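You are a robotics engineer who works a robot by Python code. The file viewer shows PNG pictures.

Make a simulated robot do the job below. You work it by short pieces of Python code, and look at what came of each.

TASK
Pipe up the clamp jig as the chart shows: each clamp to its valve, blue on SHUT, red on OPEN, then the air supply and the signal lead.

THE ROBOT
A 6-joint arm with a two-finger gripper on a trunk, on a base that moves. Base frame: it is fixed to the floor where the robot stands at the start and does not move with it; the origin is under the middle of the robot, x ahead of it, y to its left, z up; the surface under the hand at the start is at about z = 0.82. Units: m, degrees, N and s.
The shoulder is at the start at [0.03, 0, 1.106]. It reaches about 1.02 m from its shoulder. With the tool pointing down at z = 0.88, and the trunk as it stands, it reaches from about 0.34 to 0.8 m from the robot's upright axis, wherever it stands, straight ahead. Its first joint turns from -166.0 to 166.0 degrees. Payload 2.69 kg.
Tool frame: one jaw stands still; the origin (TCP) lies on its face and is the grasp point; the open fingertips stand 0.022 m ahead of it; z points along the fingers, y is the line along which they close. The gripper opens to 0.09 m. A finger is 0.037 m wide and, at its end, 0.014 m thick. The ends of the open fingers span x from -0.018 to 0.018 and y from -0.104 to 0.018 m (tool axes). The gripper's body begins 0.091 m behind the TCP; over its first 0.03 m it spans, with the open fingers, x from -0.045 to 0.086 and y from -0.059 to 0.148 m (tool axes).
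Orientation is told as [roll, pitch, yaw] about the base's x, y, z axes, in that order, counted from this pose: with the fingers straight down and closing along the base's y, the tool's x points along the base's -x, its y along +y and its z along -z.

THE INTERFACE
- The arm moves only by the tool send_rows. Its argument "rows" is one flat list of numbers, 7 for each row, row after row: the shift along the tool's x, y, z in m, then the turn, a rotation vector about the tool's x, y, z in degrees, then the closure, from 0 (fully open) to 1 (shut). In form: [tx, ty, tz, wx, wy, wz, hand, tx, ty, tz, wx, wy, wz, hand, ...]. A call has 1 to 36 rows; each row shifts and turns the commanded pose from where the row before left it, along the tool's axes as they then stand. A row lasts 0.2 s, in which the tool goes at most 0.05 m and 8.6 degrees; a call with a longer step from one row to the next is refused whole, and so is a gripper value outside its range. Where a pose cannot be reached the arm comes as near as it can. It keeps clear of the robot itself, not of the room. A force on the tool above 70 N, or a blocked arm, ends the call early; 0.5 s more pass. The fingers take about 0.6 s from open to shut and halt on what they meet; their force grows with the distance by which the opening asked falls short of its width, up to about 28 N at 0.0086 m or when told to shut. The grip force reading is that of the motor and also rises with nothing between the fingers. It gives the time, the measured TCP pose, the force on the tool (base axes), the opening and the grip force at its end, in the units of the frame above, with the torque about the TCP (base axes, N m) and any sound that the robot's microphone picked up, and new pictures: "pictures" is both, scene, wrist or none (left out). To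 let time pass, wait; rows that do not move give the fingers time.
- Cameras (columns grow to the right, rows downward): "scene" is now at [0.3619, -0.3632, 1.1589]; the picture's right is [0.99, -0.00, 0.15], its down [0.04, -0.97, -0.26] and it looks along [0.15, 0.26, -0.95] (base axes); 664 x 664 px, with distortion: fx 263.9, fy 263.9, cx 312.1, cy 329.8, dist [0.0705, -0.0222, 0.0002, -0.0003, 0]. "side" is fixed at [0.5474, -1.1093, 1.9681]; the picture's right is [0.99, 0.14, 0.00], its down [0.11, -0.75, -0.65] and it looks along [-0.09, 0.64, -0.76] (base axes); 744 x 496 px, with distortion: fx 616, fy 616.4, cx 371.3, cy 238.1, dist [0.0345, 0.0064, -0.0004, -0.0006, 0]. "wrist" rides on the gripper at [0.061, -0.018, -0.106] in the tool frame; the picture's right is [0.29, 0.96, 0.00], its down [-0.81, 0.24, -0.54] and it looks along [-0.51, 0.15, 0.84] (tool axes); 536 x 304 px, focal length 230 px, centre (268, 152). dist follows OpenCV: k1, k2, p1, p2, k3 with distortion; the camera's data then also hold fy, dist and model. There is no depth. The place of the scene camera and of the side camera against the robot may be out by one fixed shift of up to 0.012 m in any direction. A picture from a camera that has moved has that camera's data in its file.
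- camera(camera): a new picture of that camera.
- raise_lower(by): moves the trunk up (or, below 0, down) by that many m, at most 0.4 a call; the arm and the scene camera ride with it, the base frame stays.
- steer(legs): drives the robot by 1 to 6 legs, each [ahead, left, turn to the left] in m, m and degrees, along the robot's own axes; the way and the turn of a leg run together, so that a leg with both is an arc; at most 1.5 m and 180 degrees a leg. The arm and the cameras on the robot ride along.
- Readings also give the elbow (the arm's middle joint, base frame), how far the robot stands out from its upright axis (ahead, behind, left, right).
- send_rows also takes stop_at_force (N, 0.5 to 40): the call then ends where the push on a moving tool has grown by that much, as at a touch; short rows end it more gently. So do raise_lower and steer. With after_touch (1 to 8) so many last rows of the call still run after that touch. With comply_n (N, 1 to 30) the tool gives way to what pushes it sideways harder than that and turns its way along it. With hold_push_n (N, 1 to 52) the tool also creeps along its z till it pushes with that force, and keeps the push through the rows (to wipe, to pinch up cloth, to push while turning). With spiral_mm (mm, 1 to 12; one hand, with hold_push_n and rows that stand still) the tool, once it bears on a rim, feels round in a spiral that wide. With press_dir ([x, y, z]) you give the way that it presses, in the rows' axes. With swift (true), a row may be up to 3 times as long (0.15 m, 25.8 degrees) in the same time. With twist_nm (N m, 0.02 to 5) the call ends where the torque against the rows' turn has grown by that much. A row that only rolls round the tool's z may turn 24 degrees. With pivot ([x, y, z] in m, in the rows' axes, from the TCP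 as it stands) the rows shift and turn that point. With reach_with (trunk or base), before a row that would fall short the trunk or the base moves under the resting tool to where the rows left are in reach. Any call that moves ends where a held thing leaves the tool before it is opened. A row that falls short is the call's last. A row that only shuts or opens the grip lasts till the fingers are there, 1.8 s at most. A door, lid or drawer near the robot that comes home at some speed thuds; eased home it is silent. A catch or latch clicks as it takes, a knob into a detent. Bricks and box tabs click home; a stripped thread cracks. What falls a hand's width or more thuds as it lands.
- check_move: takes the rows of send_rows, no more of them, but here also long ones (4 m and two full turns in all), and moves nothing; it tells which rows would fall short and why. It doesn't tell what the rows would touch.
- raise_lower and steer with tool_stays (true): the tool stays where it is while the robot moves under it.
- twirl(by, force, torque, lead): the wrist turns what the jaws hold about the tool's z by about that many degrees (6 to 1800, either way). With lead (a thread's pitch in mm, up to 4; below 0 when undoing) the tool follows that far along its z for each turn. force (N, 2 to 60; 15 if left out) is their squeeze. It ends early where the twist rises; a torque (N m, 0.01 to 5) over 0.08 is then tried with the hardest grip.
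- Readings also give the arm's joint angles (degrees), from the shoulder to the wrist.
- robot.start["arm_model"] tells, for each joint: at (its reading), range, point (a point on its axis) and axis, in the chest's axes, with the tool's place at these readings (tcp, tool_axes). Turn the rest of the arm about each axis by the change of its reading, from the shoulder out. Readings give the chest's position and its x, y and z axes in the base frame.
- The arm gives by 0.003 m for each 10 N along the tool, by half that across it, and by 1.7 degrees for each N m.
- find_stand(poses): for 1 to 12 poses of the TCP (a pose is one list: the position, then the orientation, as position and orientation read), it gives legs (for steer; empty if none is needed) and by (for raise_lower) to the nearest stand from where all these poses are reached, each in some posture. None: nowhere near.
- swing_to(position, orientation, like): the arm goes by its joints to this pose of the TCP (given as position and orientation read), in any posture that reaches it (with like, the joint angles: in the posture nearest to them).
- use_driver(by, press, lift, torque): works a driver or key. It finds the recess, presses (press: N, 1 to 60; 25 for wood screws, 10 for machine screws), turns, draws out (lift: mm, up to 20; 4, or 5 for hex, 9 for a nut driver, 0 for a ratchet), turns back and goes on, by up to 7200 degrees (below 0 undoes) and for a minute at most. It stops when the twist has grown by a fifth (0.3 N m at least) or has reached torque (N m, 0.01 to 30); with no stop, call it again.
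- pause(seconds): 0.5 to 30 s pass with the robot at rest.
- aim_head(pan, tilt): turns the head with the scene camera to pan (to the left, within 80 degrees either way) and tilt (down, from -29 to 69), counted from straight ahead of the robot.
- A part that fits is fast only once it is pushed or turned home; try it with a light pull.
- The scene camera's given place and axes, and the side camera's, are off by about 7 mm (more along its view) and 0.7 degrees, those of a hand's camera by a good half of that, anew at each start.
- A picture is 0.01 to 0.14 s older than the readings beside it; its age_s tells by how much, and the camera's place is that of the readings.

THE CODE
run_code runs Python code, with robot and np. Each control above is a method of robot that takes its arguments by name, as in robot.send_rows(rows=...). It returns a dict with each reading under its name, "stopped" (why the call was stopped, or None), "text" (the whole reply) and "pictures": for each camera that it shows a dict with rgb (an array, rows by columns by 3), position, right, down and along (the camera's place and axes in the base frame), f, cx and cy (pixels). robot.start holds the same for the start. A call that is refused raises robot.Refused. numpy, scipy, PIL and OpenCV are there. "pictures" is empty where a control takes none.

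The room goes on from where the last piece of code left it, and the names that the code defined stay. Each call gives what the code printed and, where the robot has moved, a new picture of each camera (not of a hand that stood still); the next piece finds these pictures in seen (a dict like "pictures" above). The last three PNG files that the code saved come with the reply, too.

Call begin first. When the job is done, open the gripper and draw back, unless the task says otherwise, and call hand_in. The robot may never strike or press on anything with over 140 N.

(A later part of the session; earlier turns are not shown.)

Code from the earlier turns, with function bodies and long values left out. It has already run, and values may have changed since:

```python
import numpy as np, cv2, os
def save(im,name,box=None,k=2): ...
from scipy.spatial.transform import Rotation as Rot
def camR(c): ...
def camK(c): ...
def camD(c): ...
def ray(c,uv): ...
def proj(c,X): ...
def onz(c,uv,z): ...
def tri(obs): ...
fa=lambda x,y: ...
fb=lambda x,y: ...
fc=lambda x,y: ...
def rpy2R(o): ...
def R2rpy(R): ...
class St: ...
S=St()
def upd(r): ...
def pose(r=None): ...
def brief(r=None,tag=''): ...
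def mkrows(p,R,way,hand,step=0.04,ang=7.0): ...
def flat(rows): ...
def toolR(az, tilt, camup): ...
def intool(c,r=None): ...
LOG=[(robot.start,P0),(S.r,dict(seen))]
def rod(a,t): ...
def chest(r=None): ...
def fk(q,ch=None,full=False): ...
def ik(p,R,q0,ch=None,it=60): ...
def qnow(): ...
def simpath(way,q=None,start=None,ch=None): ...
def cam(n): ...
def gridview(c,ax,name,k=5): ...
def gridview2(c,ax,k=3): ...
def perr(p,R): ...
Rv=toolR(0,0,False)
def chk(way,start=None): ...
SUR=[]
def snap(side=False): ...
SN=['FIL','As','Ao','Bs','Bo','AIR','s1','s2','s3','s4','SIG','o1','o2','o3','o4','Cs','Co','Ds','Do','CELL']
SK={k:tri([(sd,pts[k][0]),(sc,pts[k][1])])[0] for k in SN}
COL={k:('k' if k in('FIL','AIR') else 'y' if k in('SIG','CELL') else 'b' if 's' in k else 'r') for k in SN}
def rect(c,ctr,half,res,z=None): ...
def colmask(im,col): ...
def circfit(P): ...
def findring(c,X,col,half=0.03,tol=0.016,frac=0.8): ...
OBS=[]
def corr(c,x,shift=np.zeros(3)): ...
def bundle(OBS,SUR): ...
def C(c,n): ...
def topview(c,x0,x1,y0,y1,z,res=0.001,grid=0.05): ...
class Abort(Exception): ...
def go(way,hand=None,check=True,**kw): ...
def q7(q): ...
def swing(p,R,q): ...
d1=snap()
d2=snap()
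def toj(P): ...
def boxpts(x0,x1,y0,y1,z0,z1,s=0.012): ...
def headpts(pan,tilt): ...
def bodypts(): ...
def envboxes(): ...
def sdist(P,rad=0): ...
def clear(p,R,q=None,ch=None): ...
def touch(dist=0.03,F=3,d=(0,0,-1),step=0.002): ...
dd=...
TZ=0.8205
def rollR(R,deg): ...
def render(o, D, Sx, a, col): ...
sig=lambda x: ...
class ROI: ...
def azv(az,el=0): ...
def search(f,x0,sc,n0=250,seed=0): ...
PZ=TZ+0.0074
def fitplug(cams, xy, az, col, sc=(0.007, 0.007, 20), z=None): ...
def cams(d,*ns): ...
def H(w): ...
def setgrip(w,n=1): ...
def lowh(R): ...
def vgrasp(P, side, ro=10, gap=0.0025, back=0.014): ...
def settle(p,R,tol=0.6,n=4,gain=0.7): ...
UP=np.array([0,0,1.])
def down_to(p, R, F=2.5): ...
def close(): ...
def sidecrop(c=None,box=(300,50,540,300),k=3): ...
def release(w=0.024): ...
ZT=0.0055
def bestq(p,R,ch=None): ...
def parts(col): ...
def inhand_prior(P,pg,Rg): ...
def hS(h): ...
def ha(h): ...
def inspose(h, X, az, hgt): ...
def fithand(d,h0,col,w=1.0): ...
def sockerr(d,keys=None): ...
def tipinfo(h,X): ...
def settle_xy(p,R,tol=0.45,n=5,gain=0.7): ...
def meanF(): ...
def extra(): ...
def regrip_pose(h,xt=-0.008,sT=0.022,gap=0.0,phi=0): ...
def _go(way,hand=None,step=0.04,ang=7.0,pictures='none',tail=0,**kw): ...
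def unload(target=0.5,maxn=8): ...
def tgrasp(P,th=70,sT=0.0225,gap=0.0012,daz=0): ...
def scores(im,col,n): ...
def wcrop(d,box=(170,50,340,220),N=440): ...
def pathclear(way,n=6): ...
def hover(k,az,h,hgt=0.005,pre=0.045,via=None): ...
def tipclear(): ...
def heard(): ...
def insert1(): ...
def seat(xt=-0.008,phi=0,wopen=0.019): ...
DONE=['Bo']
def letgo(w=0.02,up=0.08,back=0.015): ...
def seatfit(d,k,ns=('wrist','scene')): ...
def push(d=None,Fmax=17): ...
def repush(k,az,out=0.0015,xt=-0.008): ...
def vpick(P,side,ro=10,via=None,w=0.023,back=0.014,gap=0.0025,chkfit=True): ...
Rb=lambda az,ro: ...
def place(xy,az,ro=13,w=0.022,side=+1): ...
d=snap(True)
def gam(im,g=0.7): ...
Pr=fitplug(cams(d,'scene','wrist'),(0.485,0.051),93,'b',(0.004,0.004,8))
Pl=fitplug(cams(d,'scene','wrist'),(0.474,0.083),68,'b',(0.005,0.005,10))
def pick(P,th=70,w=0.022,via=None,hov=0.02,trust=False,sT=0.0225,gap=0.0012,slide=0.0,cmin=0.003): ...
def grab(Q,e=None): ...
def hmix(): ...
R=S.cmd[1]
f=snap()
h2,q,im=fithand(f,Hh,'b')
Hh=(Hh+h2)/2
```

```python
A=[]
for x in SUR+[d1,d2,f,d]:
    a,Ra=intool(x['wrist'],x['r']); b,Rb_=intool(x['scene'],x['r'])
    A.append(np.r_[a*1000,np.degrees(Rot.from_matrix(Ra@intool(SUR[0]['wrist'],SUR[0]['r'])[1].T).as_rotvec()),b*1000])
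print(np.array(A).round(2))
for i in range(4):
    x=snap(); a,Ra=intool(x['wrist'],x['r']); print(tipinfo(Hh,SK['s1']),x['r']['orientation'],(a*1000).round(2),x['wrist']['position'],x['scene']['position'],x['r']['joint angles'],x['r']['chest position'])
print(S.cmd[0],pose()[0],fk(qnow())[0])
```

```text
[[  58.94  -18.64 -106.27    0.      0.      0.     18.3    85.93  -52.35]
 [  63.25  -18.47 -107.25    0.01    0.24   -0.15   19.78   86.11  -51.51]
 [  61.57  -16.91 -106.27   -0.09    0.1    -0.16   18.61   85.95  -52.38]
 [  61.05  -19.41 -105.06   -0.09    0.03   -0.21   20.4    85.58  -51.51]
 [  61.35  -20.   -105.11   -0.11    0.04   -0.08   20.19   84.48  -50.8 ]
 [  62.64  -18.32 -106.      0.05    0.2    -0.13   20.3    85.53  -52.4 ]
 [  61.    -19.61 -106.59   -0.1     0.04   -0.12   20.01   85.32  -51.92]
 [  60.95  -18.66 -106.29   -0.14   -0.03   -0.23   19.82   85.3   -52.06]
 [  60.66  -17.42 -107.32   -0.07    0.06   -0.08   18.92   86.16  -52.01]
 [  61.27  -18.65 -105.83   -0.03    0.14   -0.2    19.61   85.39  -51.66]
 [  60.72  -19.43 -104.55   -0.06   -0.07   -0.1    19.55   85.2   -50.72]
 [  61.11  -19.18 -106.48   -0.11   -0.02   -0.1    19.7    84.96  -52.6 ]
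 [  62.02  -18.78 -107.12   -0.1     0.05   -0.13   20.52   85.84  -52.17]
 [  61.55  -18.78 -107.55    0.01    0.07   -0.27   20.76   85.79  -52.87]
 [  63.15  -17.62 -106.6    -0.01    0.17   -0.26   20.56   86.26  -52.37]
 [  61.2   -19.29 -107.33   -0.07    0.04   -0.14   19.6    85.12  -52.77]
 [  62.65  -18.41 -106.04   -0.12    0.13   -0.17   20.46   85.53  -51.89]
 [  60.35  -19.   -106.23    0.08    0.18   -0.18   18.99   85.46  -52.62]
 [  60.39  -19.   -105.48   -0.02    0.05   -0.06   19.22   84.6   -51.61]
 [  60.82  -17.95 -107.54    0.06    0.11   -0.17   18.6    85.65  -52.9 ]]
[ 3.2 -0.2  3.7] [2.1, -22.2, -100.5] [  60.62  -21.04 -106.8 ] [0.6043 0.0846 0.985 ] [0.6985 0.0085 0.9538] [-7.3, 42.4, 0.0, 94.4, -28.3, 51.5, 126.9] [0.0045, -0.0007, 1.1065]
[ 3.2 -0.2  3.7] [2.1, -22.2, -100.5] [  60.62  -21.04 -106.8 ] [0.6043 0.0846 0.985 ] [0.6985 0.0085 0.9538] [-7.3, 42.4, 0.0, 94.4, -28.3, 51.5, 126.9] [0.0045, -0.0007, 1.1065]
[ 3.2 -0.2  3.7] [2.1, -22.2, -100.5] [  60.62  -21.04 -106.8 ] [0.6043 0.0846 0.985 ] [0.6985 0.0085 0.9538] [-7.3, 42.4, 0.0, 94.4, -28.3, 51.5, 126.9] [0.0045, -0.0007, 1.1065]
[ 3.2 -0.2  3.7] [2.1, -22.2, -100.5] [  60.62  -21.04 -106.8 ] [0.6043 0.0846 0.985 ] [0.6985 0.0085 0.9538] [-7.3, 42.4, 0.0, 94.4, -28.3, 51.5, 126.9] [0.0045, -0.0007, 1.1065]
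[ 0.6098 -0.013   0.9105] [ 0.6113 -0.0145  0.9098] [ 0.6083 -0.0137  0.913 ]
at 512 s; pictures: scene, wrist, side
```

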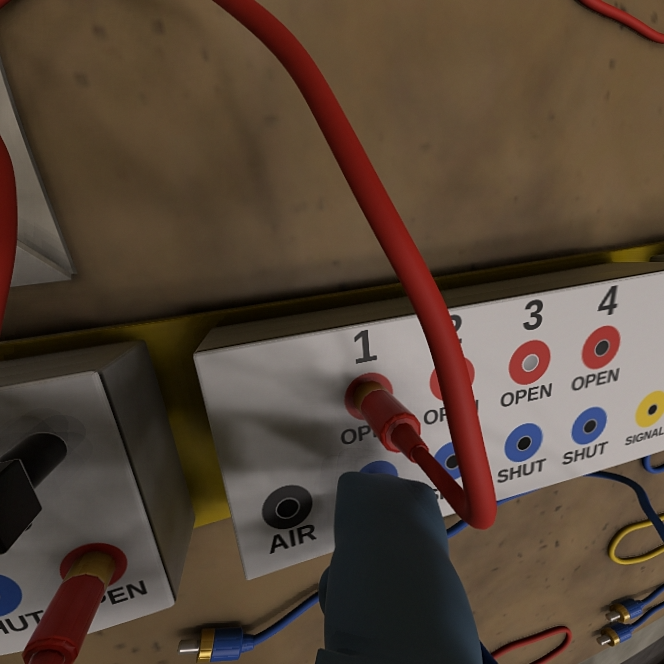

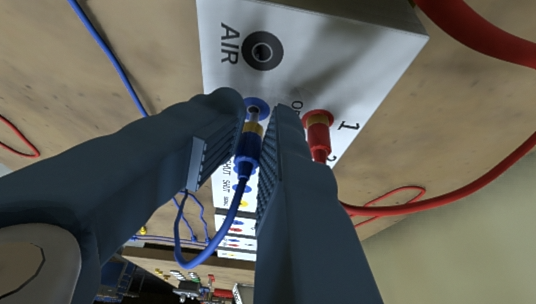

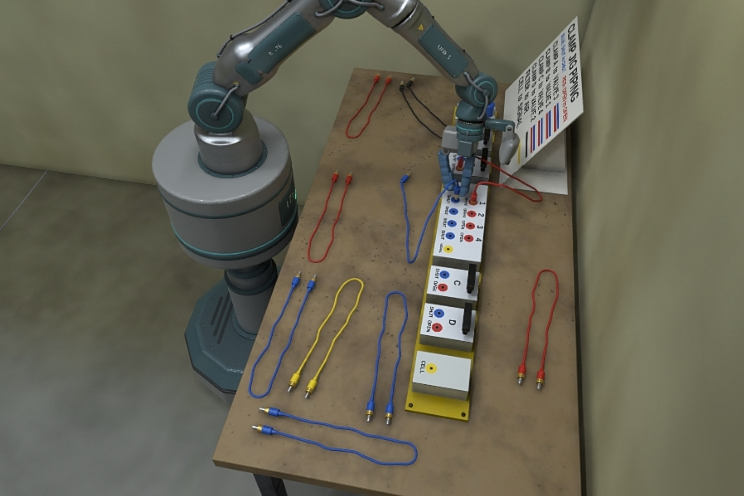

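```python
def Qh(pt): return Rot.from_euler('y',pt[0],degrees=True).as_matrix()@Rot.from_euler('x',pt[1],degrees=True).as_matrix()
FL=np.diag([-1.,-1,1])
data=[(x['r'],x['scene']) for x in SUR+[d1,d2,f,d,dd]]+[(LOG[0][0],LOG[0][1]['scene']),(LOG[1][0],LOG[1][1]['scene'])]
E=np.array([np.degrees(Rot.from_matrix(pose(r)[1].T@camR(c).T@FL@Qh(r['head pan, tilt']).T).as_rotvec()) for r,c in data]); print(E.mean(0),E.std(0)); print(E[-7:])
# head geometry from the earlier pan/tilt sweep (same hand pose throughout)
sw=[((0,10),[-0.0001,0.0965,-0.05]),((0,22),[-0.0001,0.0729,-0.0514]),((25,20),[0.0472,0.0767,-0.0613]),((-25,20),[-0.0475,0.0768,-0.0613]),((45,25),[0.078,0.067,-0.0849]),((-45,25),[-0.0782,0.067,-0.0848]),((0,45),[-0.0002,0.0309,-0.0672])]
A_=np.vstack([np.c_[np.eye(3),Qh(a)] for a,b in sw]); b_=np.concatenate([b for a,b in sw]); x=np.linalg.lstsq(A_,b_,rcond=None)[0]; print(x,np.abs(A_@x-b_).max())
HL=x[3:].copy(); HL[0]=0
def toolR_from(r,c): return camR(c).T@FL@Qh(r['head pan, tilt']).T
PV=np.array([toolR_from(r,c).T@(np.array(c['position'])-pose(r)[0])-Qh(r['head pan, tilt'])@HL for r,c in data]); print(PV.mean(0),PV.std(0)); HP=PV.mean(0)
def truep(r,c):
    R=toolR_from(r,c); return np.array(c['position'])-R@(HP+Qh(r['head pan, tilt'])@HL),R
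W=np.array([truep(x['r'],x['scene'])[1].T@(x['wrist']['position']-truep(x['r'],x['scene'])[0]) for x in SUR+[d1,d2,f,d,dd]]); print(W.mean(0),W.std(0))
WR=Rot.from_matrix([truep(x['r'],x['scene'])[1].T@camR(x['wrist']).T for x in SUR+[d1,d2,f,d,dd]]); WRm=WR.mean(); print(np.degrees((WR*WRm.inv()).as_rotvec()).std(0))
WP=W.mean(0); WRm=WRm.as_matrix()
def fixwrist(x):
    p,R=truep(x['r'],x['scene']); c=dict(x['wrist']); c['position']=p+R@WP; c['right'],c['down'],c['along']=(R@WRm).T; x['wrist']=c
    x['r']=dict(x['r']); x['r']['position']=[float(v) for v in p.round(5)]; x['r']['orientation']=[float(v) for v in R2rpy(R).round(3)]; return x
SUR2=[fixwrist(dict(x)) for x in SUR]
xb2,rs=bundle(OBS,SUR2); print('wrist',xb2[:7],'scene',xb2[7:14],xb2[14:17]); print(np.sqrt((rs**2).mean()),np.sqrt((rs[[o[1]=='wrist' for o in OBS]]**2).mean()))
print((np.array([xb2[17+3*j:20+3*j]-SK[k] for j,k in enumerate(SN)])*1000).round(1).T)
```

```text
[0.0384 0.0282 0.009 ] [0.0553 0.0489 0.0455]
[[ 0.1108  0.0895 -0.0128]
 [ 0.0856 -0.1132  0.0807]
 [-0.032  -0.0106 -0.0067]
 [-0.0227 -0.0658  0.042 ]
 [ 0.0336 -0.0079  0.0058]
 [ 0.0436 -0.0026 -0.0044]
 [ 0.0609 -0.0063  0.0058]]
[-0.0002  0.0909 -0.1629  0.      0.0251  0.1101] 0.00015558086062163537
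[ 0.0001  0.0898 -0.1631] [0.0007 0.0005 0.0007]
[ 0.0614 -0.0187 -0.1061] [0.0007 0.0005 0.0006]
[0.0425 0.055  0.0544]
wrist [ 0.0026  0.0003  0.0025  0.0014  0.0013  0.0051 -0.    ] scene [-0.0018 -0.0004 -0.0127  0.0098  0.0053 -0.0016  0.0003] [ 0.0029 -0.0068  0.0044]
0.07380364305677413 0.05227378415154874
[[ 0.1  0.5  0.3  0.3  0.2  0.2  0.  -0.  -0.1  0.   0.1 -0.2 -0.2 -0.3  0.1  0.2  0.3  0.2  0.1 -0. ]
 [ 0.1  0.   0.2  0.3  0.3  0.3  0.4  0.5  0.6  0.4  0.4  0.6  0.6  0.7  0.3  0.1  0.3  0.3  0.4  0.5]
 [ 0.3  0.4  0.4  0.4  0.3  0.4  0.4  0.4  0.4  0.4  0.5  0.3  0.3  0.3  0.5  0.5  0.3  0.4  0.5  0.5]]
at 512 s; pictures: none, as the robot has not moved
```

```python
XW,XS,XSH=xb2[:7].copy(),xb2[7:14].copy(),xb2[14:17].copy()
for j,k in enumerate(SN): SK[k]=xb2[17+3*j:20+3*j].copy(); SK[k][2]=0.8718
def upd(r):
    if 'position' in r:
        pc=r.get('pictures') or {}
        if 'scene' in pc:
            p,R=truep(r,pc['scene'])
            if np.linalg.norm(p-np.array(r['position']))<0.006:
                r['position']=[float(v) for v in p.round(5)]; r['orientation']=[float(v) for v in R2rpy(R).round(3)]
                if 'wrist' in pc:
                    c=dict(pc['wrist']); c['position']=p+R@WP; c['right'],c['down'],c['along']=(R@WRm).T; pc['wrist']=c
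            else: print('pose mismatch')
        S.r=r
    return r
__go=_go
def _go(way,hand=None,pictures='scene',**kw): return __go(way,hand,pictures=pictures,**kw)
def close():
    r=upd(robot.send_rows(rows=flat([[0]*6+[H(w)] for w in(0.019,0.015,0.011) if H(w)>S.hand]+[[0]*6+[1.0]]*3),pictures='scene')); S.hand=1.0; return r
def release(w=0.024):
    r=upd(robot.send_rows(rows=flat([[0]*6+[H(x)] for x in(0.008,0.013,0.017,w,w)]),pictures='scene')); S.hand=H(w); return r
def tipclear(): return round((S.r['position'][2]-lowh(pose()[1])-0.8718)*1000,1)
d=snap(); h2,q,im=fithand(d,np.array([-0.005,-0.0074,0.0257,68.1,-1.5]),'b'); print(h2,q,sockerr(d))
f2=fixwrist(dict(f)); h3,q,im2=fithand(f2,np.array([-0.005,-0.0074,0.0257,68.1,-1.5]),'b'); print(h3,q)
save(np.hstack([im,im2]),'b.png',None,1)
Hh=h3; p,R=inspose(Hh,SK['s1'],-100,0.004)
for i in range(3):
    e,w=perr(p,R); print(e.round(2),w.round(2)); _go([(S.cmd[0]+e/1000,Rot.from_rotvec(np.radians(w)).as_matrix()@S.cmd[1])],tail=2)
print(perr(p,R))
```

```text
[-0.0059 -0.0069  0.0256 67.7006 -2.0508] 0.44 {'wrist': [('AIR', array([ 0.8, -0.4]))], 'scene': [('AIR', array([-0.1,  0. ])), ('s3', array([-0.2, -0.2])), ('s4', array([-0.2, -0.4])), ('o3', array([-0.2, -0.1])), ('o4', array([-0.1, -0.3]))]}
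[-0.0057 -0.0069  0.0258 69.1065 -2.0726] 0.64
[-1.58  0.87  0.54] [ 1.37 -0.28 -0.29]
[-0.02  0.13 -0.39] [-0.12 -0.09  0.22]
[ 0.   -0.44 -0.05] [-0.11 -0.13 -0.32]
(array([-0.4554,  0.4252, -0.0601]), array([-0.0539,  0.1341,  0.0519]))
at 514 s; pictures: scene, wrist, side, b.png
```

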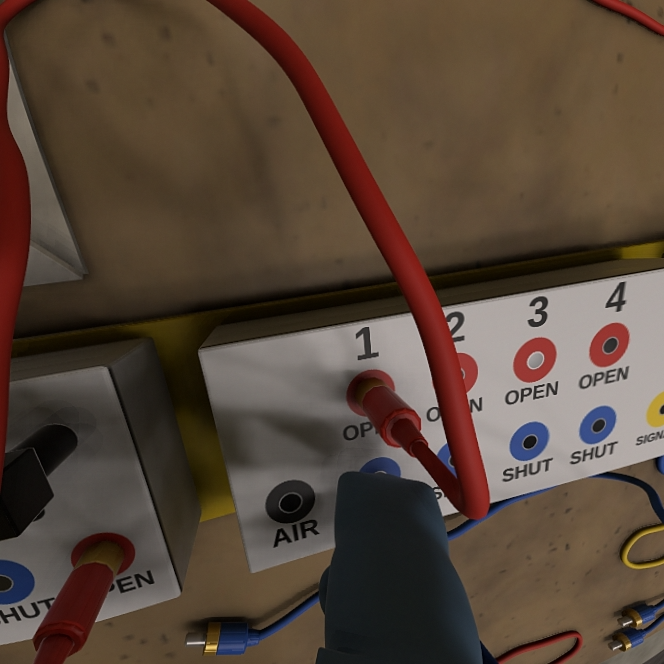

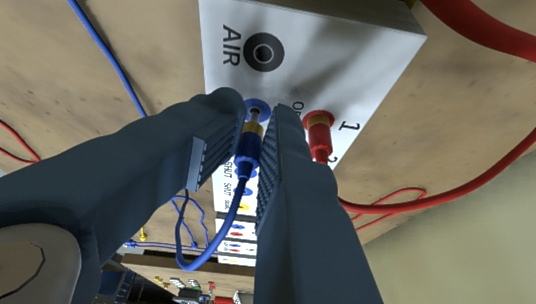

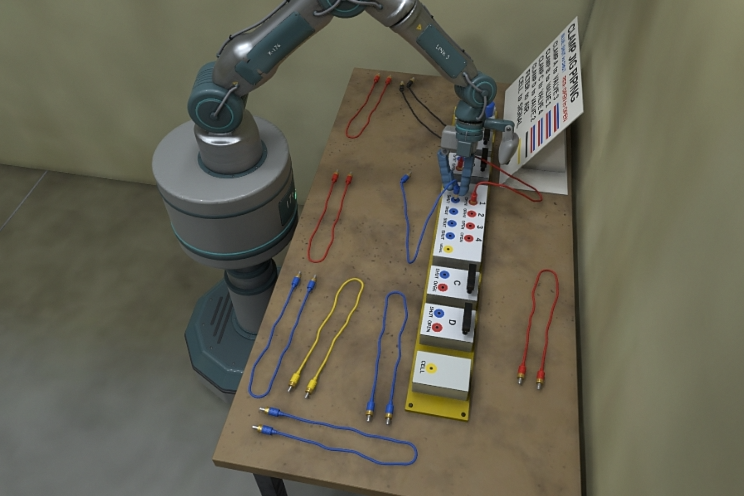

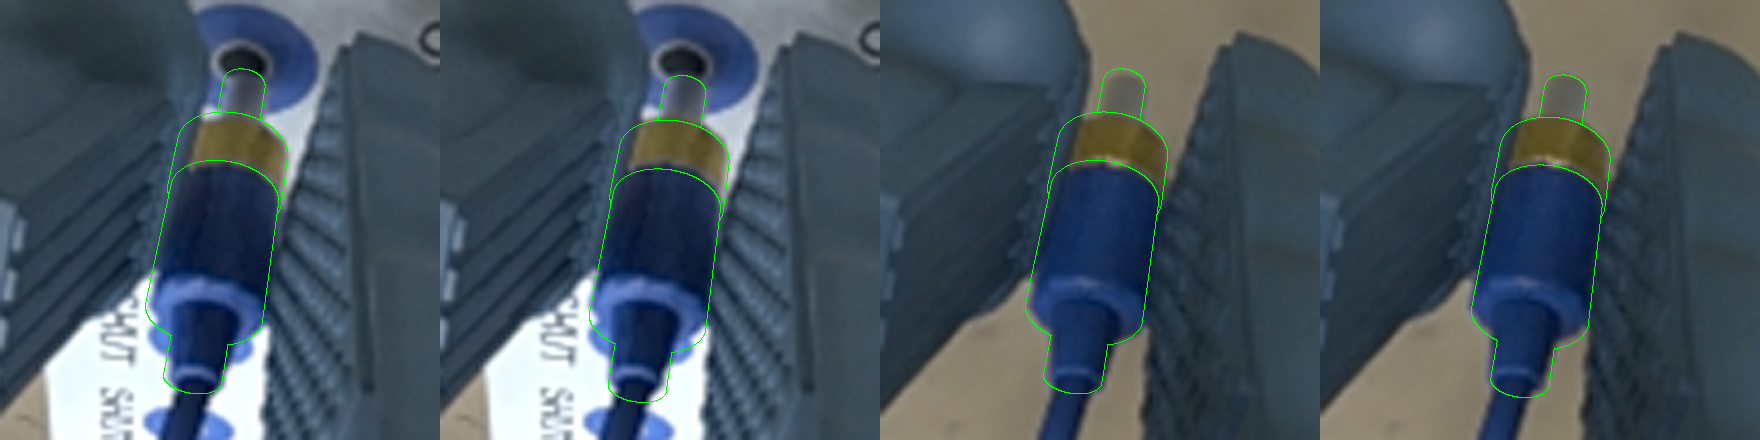

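```python
HY=-0.0069
def tgrasp(P,th=70,sT=0.0225,gap=0.0015,daz=0):
    R=toolR(P['az']+daz,th,True); c=P['S']-sT*P['a']; zt=TZ+lowh(R)
    y=HY-gap; x=((c[2]-zt)-R[2,1]*y-R[2,2]*ZT)/R[2,0]
    return c-R@np.array([x,y,ZT]),R
def grab(Q,e=None):
    close(); pg,Rg=pose(); h=inhand_prior(Q,pg,Rg); h[1]=HY
    go([(S.cmd[0]+0.02*UP,S.cmd[1])],step=0.01); f=snap()
    h2,q,im=fithand(f,h,Q['col']); print('width',S.r['width'],S.r['gripper_force'],'prior',h,'fit',h2,q)
    save(np.hstack([S.Px['img'],wcrop(e or f),im]),'a.png',None,1)
    S.h1=h; S.h2=h2; S.col=Q['col']
    return hmix()
def regrip_pose(h,xt=-0.008,sT=0.022,gap=0.0,phi=0):
    p,R=pose(); tip=p+R@(hS(h)+0.0127*ha(h)); Sw=np.r_[SK[S.k][:2],tip[2]+0.0127]
    y=R[:,1].copy(); y[2]=0; y/=np.linalg.norm(y)
    Rn=toolR(np.degrees(np.arctan2(y[1],y[0]))-90,phi,False)
    Tt=np.array([xt,HY,ZT]); a=Rn.T@-UP; St=Tt+sT*a
    return Sw-Rn@St+gap*y,Rn,np.array([St[0],St[1],St[2],90-phi,0])
def settle(p,R,tol=0.6,n=3,gain=0.9):
    for i in range(n):
        e,w=perr(p,R)
        if np.linalg.norm(e)<tol and np.linalg.norm(w)<0.5: break
        _go([(S.cmd[0]+gain*e/1000,Rot.from_rotvec(np.radians(w*gain*(np.linalg.norm(w)>0.4))).as_matrix()@S.cmd[1])],tail=1)
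    return perr(p,R)[0].round(1)
S.h=Hh
if insert1():
    if seat(): letgo()
```

```text
in [ 0.3 -0.7 -7.8] [ 2.43 -0.68  9.1 ] tipclear 1.5 2.6/-0.4 1.2/-0.2 0.1/-0.4 -1.1/0.5 -1.9/1.2 -2.8/2.5 -3.7/4.2 -5.8/3.2 -6.3/4.9 -7.1/7.6 -7.8/9.1
regrip [ 1.  -0.2 -7.3] [ 0.37 -0.21  0.58] 0.0131 28.1
['heard: snap'] [  0.9  -0.1 -11.1]
push [  0.9  -0.1 -11.9] [-3.34 -0.01 21.75] tipclear 5.5 -7.3/5.2 -7.4/9.6 -9.8/9.6 -11.1/9.0 -11.9/10.8 -11.9/16.7 -11.9/21.8
eased [ 1.34 -0.33  4.64] [  0.8  -0.1 -11.9] []
at 539 s; pictures: scene, wrist, side, a.png
```

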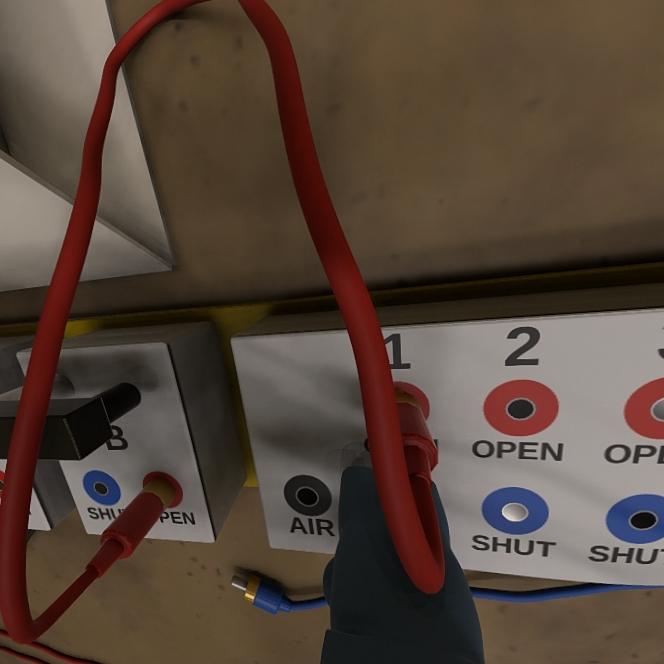

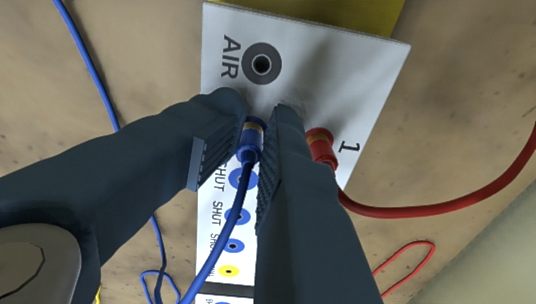

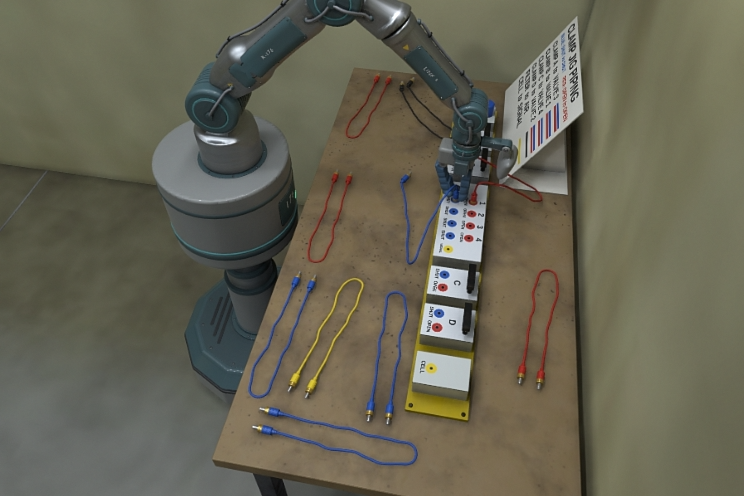

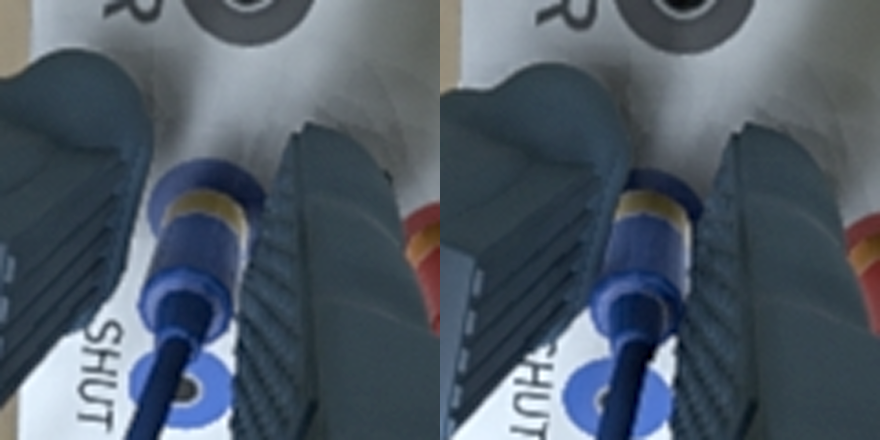

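```python
_push=push
def push(d=None,Fmax=17):
    _push(d,Fmax); return S.snapped and tipinfo(S.h,SK[S.k])[2]<-11.2
letgo()
go([([0.53,0.02,1.0],toolR(-90,0,False)),([0.52,-0.02,0.98],Rv)],hand=H(0.05)); d=snap(True)
save(seatfit(d,'s1',('wrist',)),'b.png',None,1.3)
save(gam(topview(C(d['scene'],'scene'),0.36,0.62,-0.12,0.18,PZ,0.0004,0.02)),'a.png',None,1)
```

```text
['Bo', 'o1', 's1'] [0.4, 0.1, -0.2] []
s1 [('wrist', array([ 0.3,  0.1, -2.3]))]
at 548 s; pictures: scene, wrist, side, b.png, a.png
```

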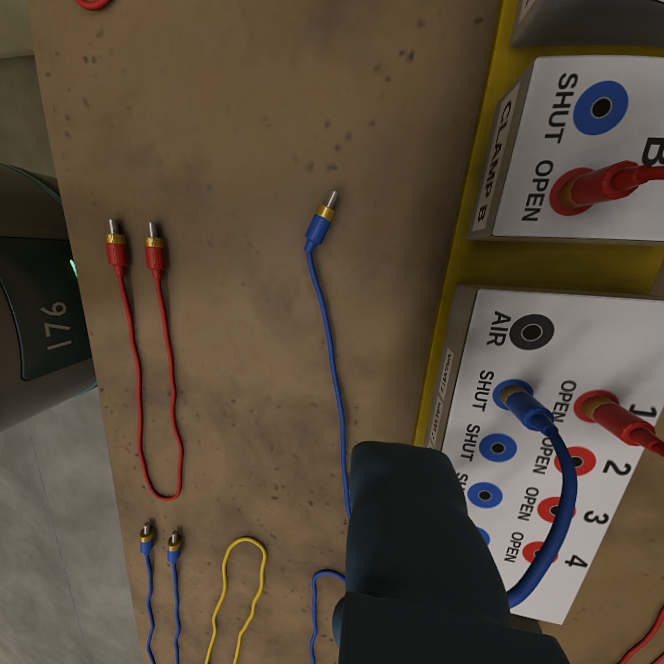

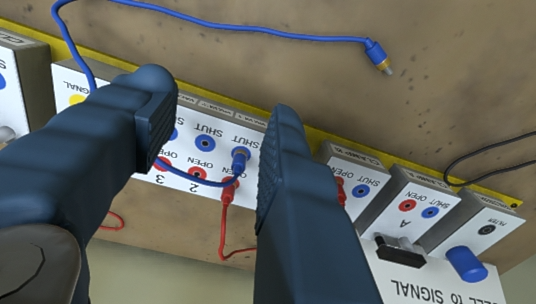

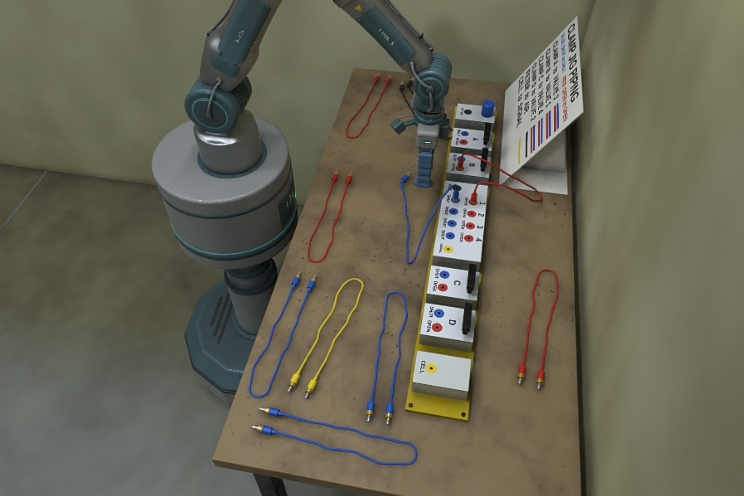

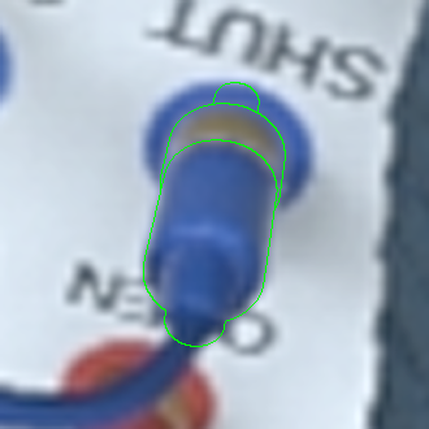

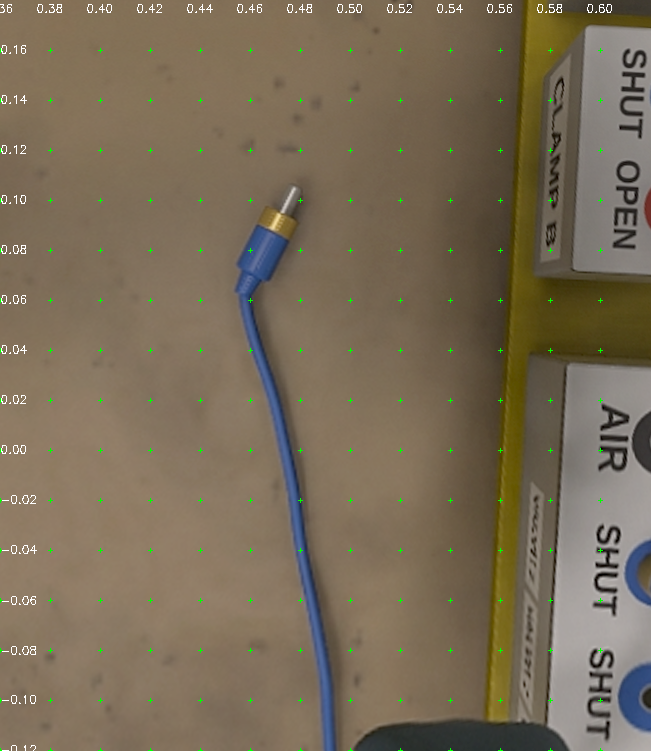

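```python
P=fitplug(cams(d,'scene','wrist'),(0.468,0.083),64,'b',(0.005,0.005,10)); print(P['S'],P['az'],P['q'])
upd(robot.aim_head(pan=10,tilt=25))
Hh=pick(P,68,via=[([0.47,0.06,1.0],toolR(64,25,True))])
os.replace('a.png','b.png')
R=S.cmd[1]
go([(S.cmd[0]+0.08*UP,R),([0.50,0.10,0.97],toolR(64,25,True))],step=0.015,ang=5); upd(robot.aim_head(pan=10,tilt=15))
hover('Bs',-116,Hh)
```

```text
[0.4727 0.0942 0.8279] 63.721275230866276 [0.48, 0.41]
pick [0.4699 0.0702 0.8419] clear (0.0117, 'table')
refit [ 0.9 -0.4  0. ] -0.5 [0.5]
down: dz 0.3 xy err [-0.8  1.2] F [1.2, 0.2, 0.5] True
width 0.0137 28.2 prior [-0.0044 -0.0069  0.0271 68.0355  0.    ] fit [-0.0052 -0.0071  0.0269 68.7552 -2.7757] 0.61
clear (0.0317, 'barB') (0.0293, 'chart')
{'wrist': [('Bs', array([ 0.7, -0.8]))], 'scene': [('As', array([ 0.3, -0.5])), ('Ao', array([ 0.3, -0.4])), ('Bs', array([ 0.3, -0.4]))]}
tip [0. 0. 5.] [-0.07 -0.23 -0.48] [-19.7, 49.5, 0.0, 79.1, -18.8, 66.4, 146.0]
at 580 s; pictures: scene, wrist, side, b.png, a.png
```

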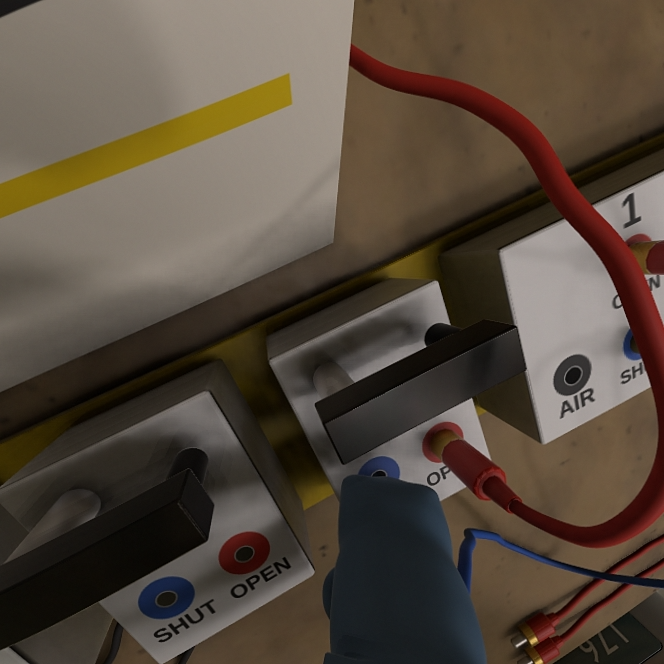

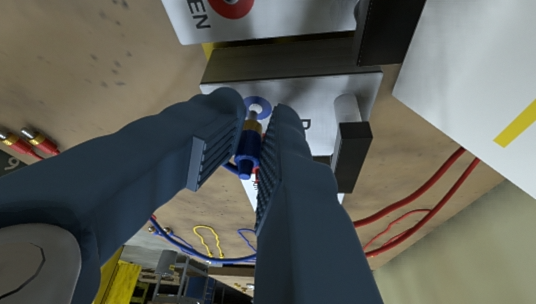

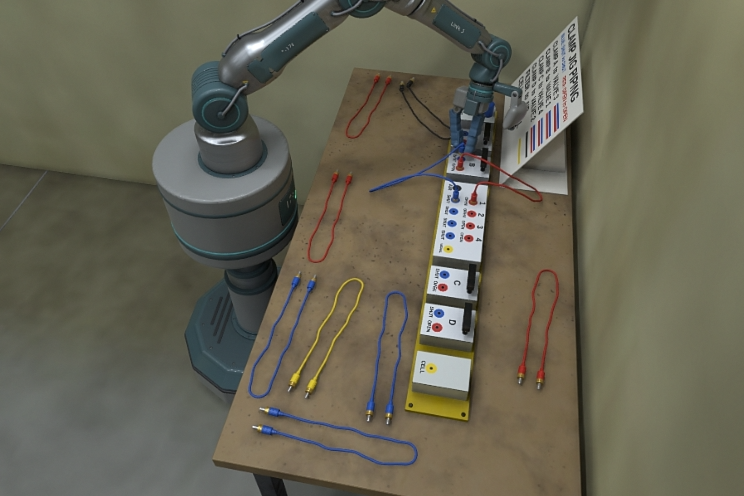

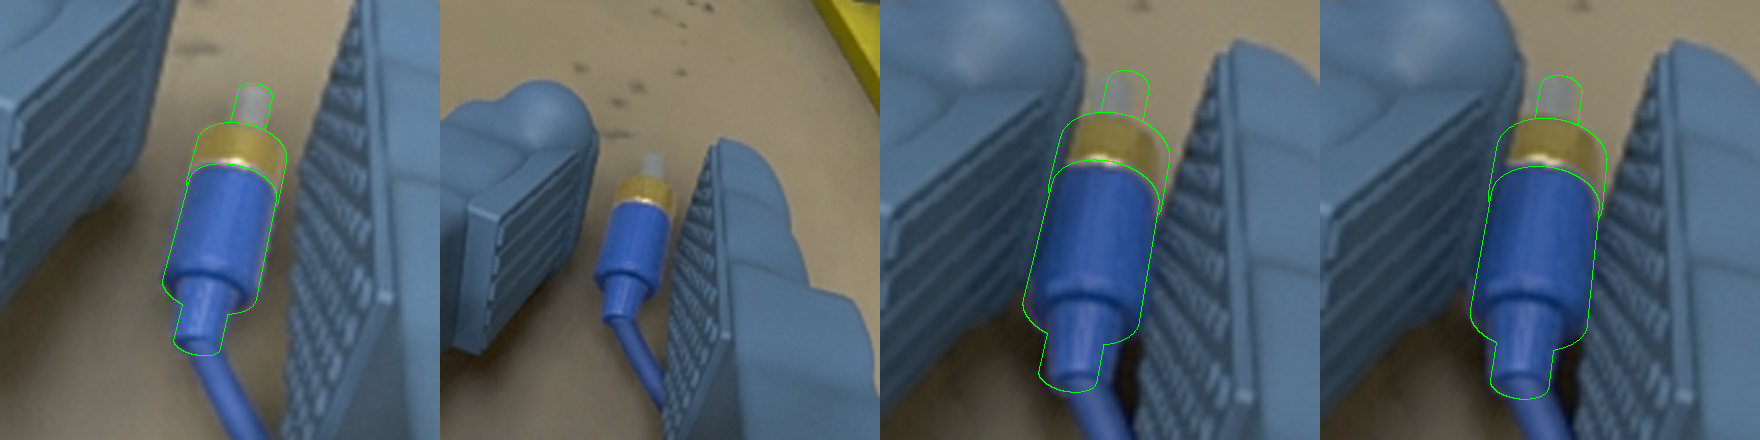

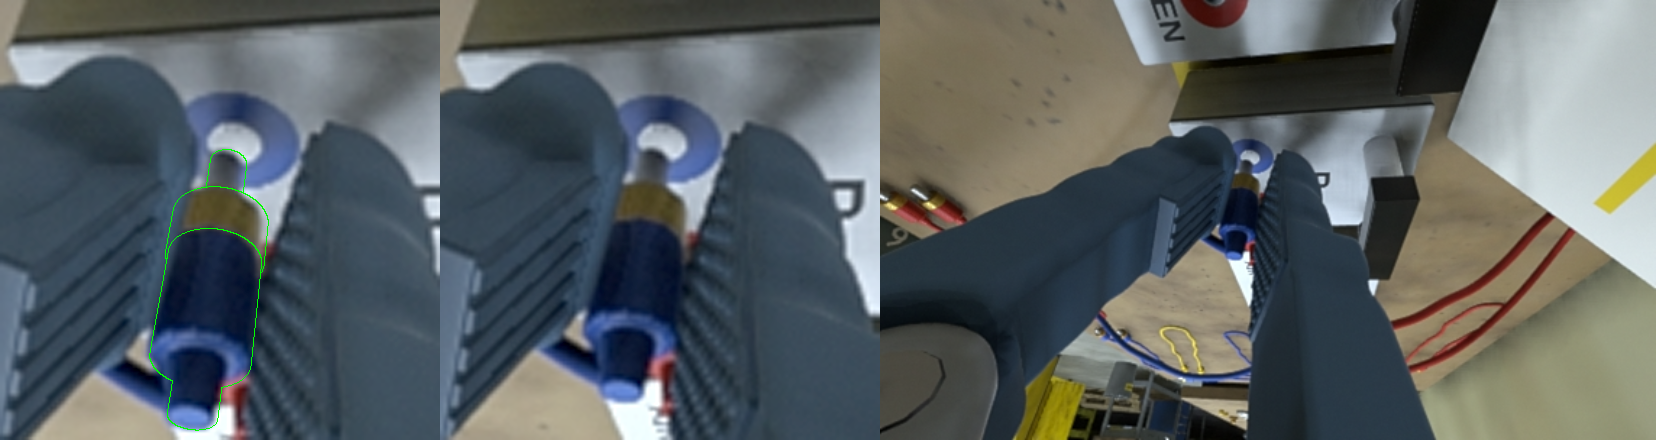

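```python
if insert1():
    if seat(xt=-0.010): letgo()
```

```text
in [  0.4  -0.1 -10. ] [-1.33 -3.79 11.54] tipclear 0.6 3.5/-0.3 1.1/-0.4 -0.0/0.8 -0.5/2.5 -2.7/2.4 -3.8/3.5 -5.4/2.5 -6.1/4.6 -6.6/5.4 -7.2/7.3 -7.7/9.3 -8.3/11.3 -10.0/11.5
regrip [  0.8  -0.3 -10.3] [ 0.47 -0.32  0.7 ] 0.0132 27.7
['heard: snap'] [  0.7  -0.3 -12.7]
push [  0.7  -0.3 -12.7] [-2.21 -1.11 21.34] tipclear 4.7 -10.2/5.4 -10.3/8.0 -12.7/8.6 -12.7/12.4 -12.7/16.9 -12.7/21.3
eased [ 0.4  -0.56  3.4 ] [  0.7  -0.3 -12.7] []
['Bo', 'o1', 's1', 'Bs'] [-1.1, -0.3, 0.5] []
at 609 s; pictures: scene, wrist, side, a.png
```

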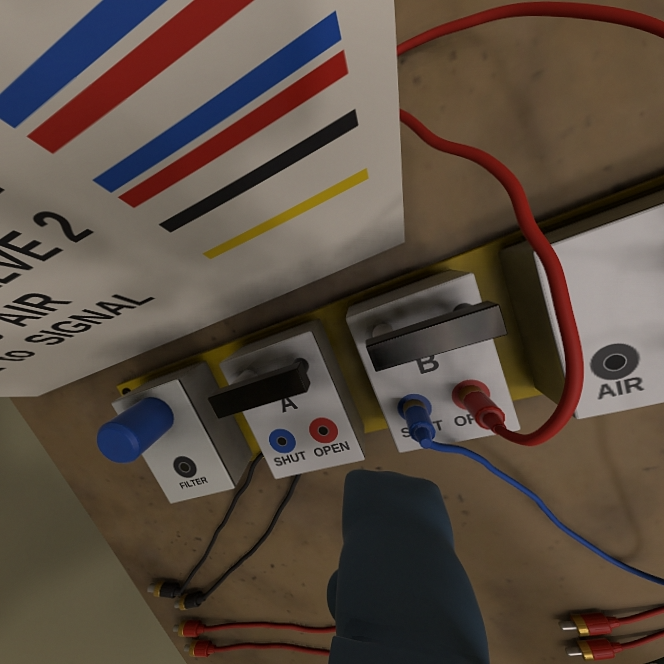

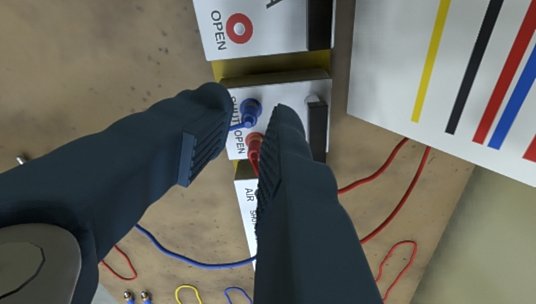

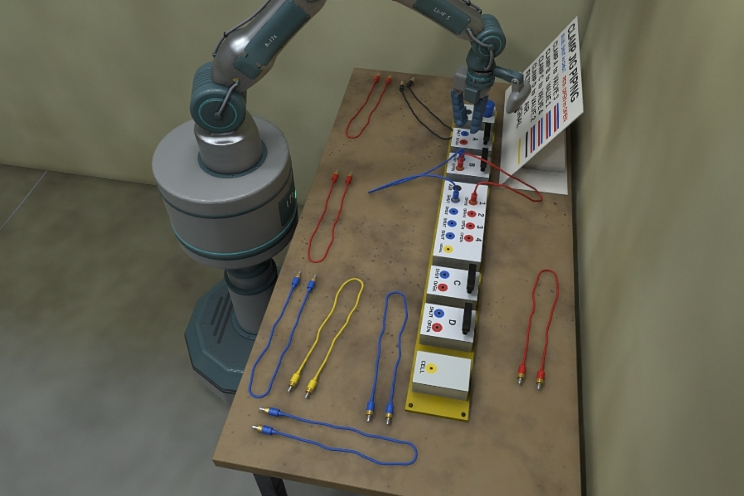

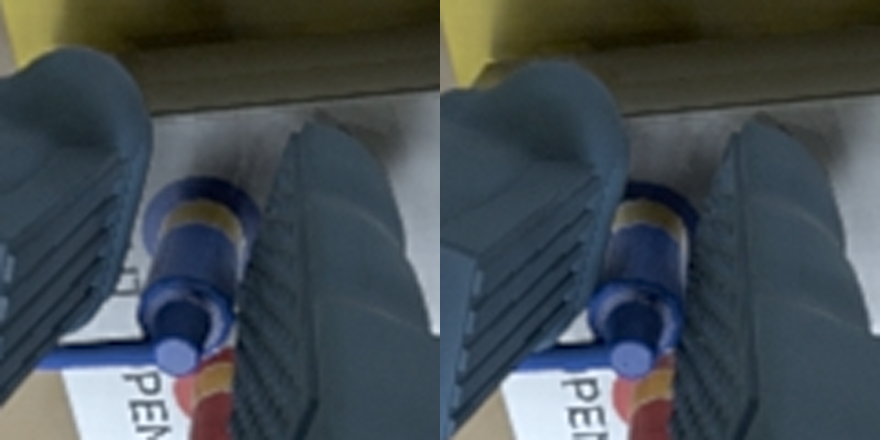

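```python
go([([0.56,0.10,1.08],S.cmd[1]),([0.55,0.0,1.08],Rv)],hand=H(0.03)); brief(); print(S.r['robot x, y, heading'],S.r['stands out'])
def steer(a,l,t=0):
    r=upd(robot.steer(legs=[[float(a),float(l),float(t)]])); S.cmd=pose(); print(r['robot x, y, heading'],r['stopped'],extra()); return r
steer(-0.035,-0.33); d=snap(True); brief(); print(S.r['chest position'])
def sockerr(d,keys=None,rng=0.22):
    out={}
    for n in('wrist','scene'):
        c=C(d[n],n); e=[]
        for k in keys or SN:
            if k in DONE or np.linalg.norm(SK[k]-c['position'])>rng: continue
            f=findring(c,SK[k],COL[k],half=0.028,tol=0.015)
            if f is not None: e.append((k,((f[1]-SK[k])[:2]*1000).round(1)))
        out[n]=e
    return out
print(sockerr(d,rng=0.4))
```

```text
t 614.1 p [0.5489, -0.00195, 1.07973] o [-0.24, -0.219, 0.254] F [-0.2, -0.6, 0.4] w 0.03 g 0.0 q [0.1, 19.3, 0.0, 101.2, -0.3, 59.1, -0.2] 
   >> joints allow a turn about the tool's z of: [170.0, -170.0]
[-0.0019, 0.0022, -0.0] [0.594, 0.27, 0.27, 0.27]
[-0.0314, -0.3318, -0.1] None 
 t 617.1 p [0.51444, -0.33193, 1.07982] o [-0.235, -0.222, 0.281] F [0.8, 1.3, -0.5] w 0.03 g 0.1 q [0.1, 19.3, 0.0, 101.2, -0.3, 59.1, -0.2] 
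   >> mean force: [-0.23, -0.42, 0.39] | joints allow a turn about the tool's z of: [170.0, -170.0]
[-0.0309, -0.3307, 1.1064]
{'wrist': [('s4', array([0.4, 0.2])), ('SIG', array([0.5, 0.2])), ('Ds', array([0.3, 0.2])), ('CELL', array([0.3, 0.4]))], 'scene': [('s3', array([-0.1,  0.2])), ('s4', array([-0. ,  0.2])), ('SIG', array([0. , 0.1])), ('o3', array([-0.1,  0.2])), ('o4', array([-0. ,  0.2])), ('Cs', array([-0. ,  0.2])), ('Co', array([0. , 0.3])), ('Ds', array([0. , 0.1])), ('Do', array([0.1, 0.1]))]}
at 617 s; pictures: scene, wrist, side
```

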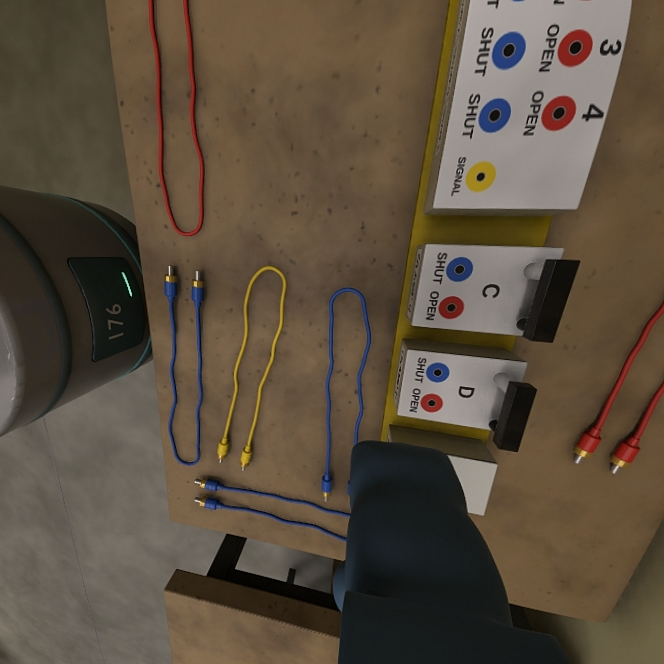

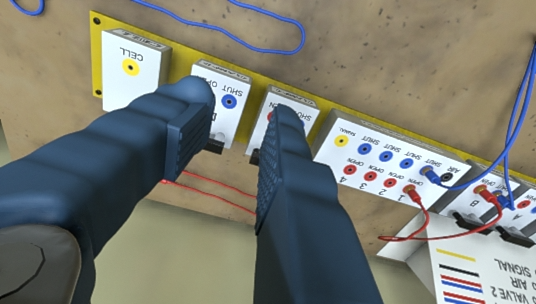

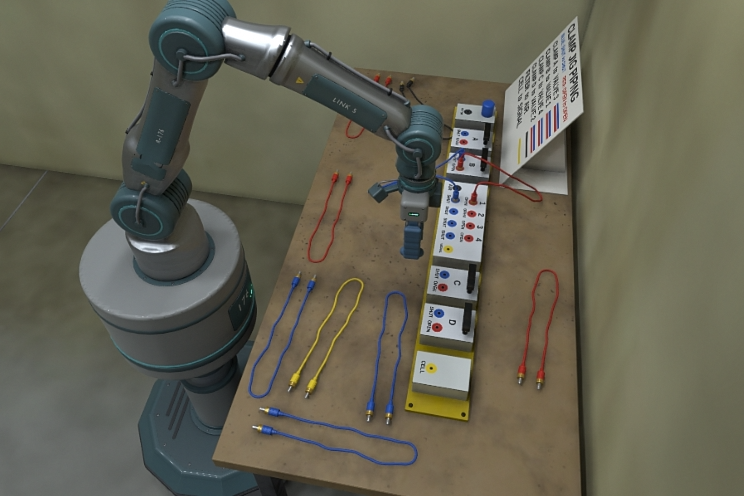

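```python
go([([0.72,-0.54,1.0],toolR(0,10,False))]); d=snap()
R4=fitplug(cams(d,'scene'),(0.757,-0.463),-97,'r',(0.008,0.008,12)); print(R4['S'],R4['az'],R4['q'])
save(R4['img'],'b.png',None,1)
p,R=vgrasp(R4,-1,ro=13); q=bestq(p,R); print(p,q,clear(p,R,q),sdist(headpts(10,35)@R.T+p))
upd(robot.aim_head(pan=10,tilt=35))
vpick(R4,-1,13,via=[([0.71,-0.48,1.0],R)])
```

```text
[ 0.7561 -0.475   0.8279] -100.8416632297916 [0.82]
[ 0.7653 -0.4625  0.8419] [ 9.7684 65.6365 56.0438 -0.2176 45.2196 91.2503] (0.0227, 'wall') (0.0339, 'wall')
vpick [ 0.7653 -0.4625  0.8419] (0.0296, 'barD')
refit [0.6 0.  0. ] -0.3 [0.67]
down: dz 0.9 xy err [-0.   0.3] F [-0.8, 1.1, 0.9] True
width 0.0113 26.9
at 636 s; pictures: scene, wrist, side, b.png, a.png
```

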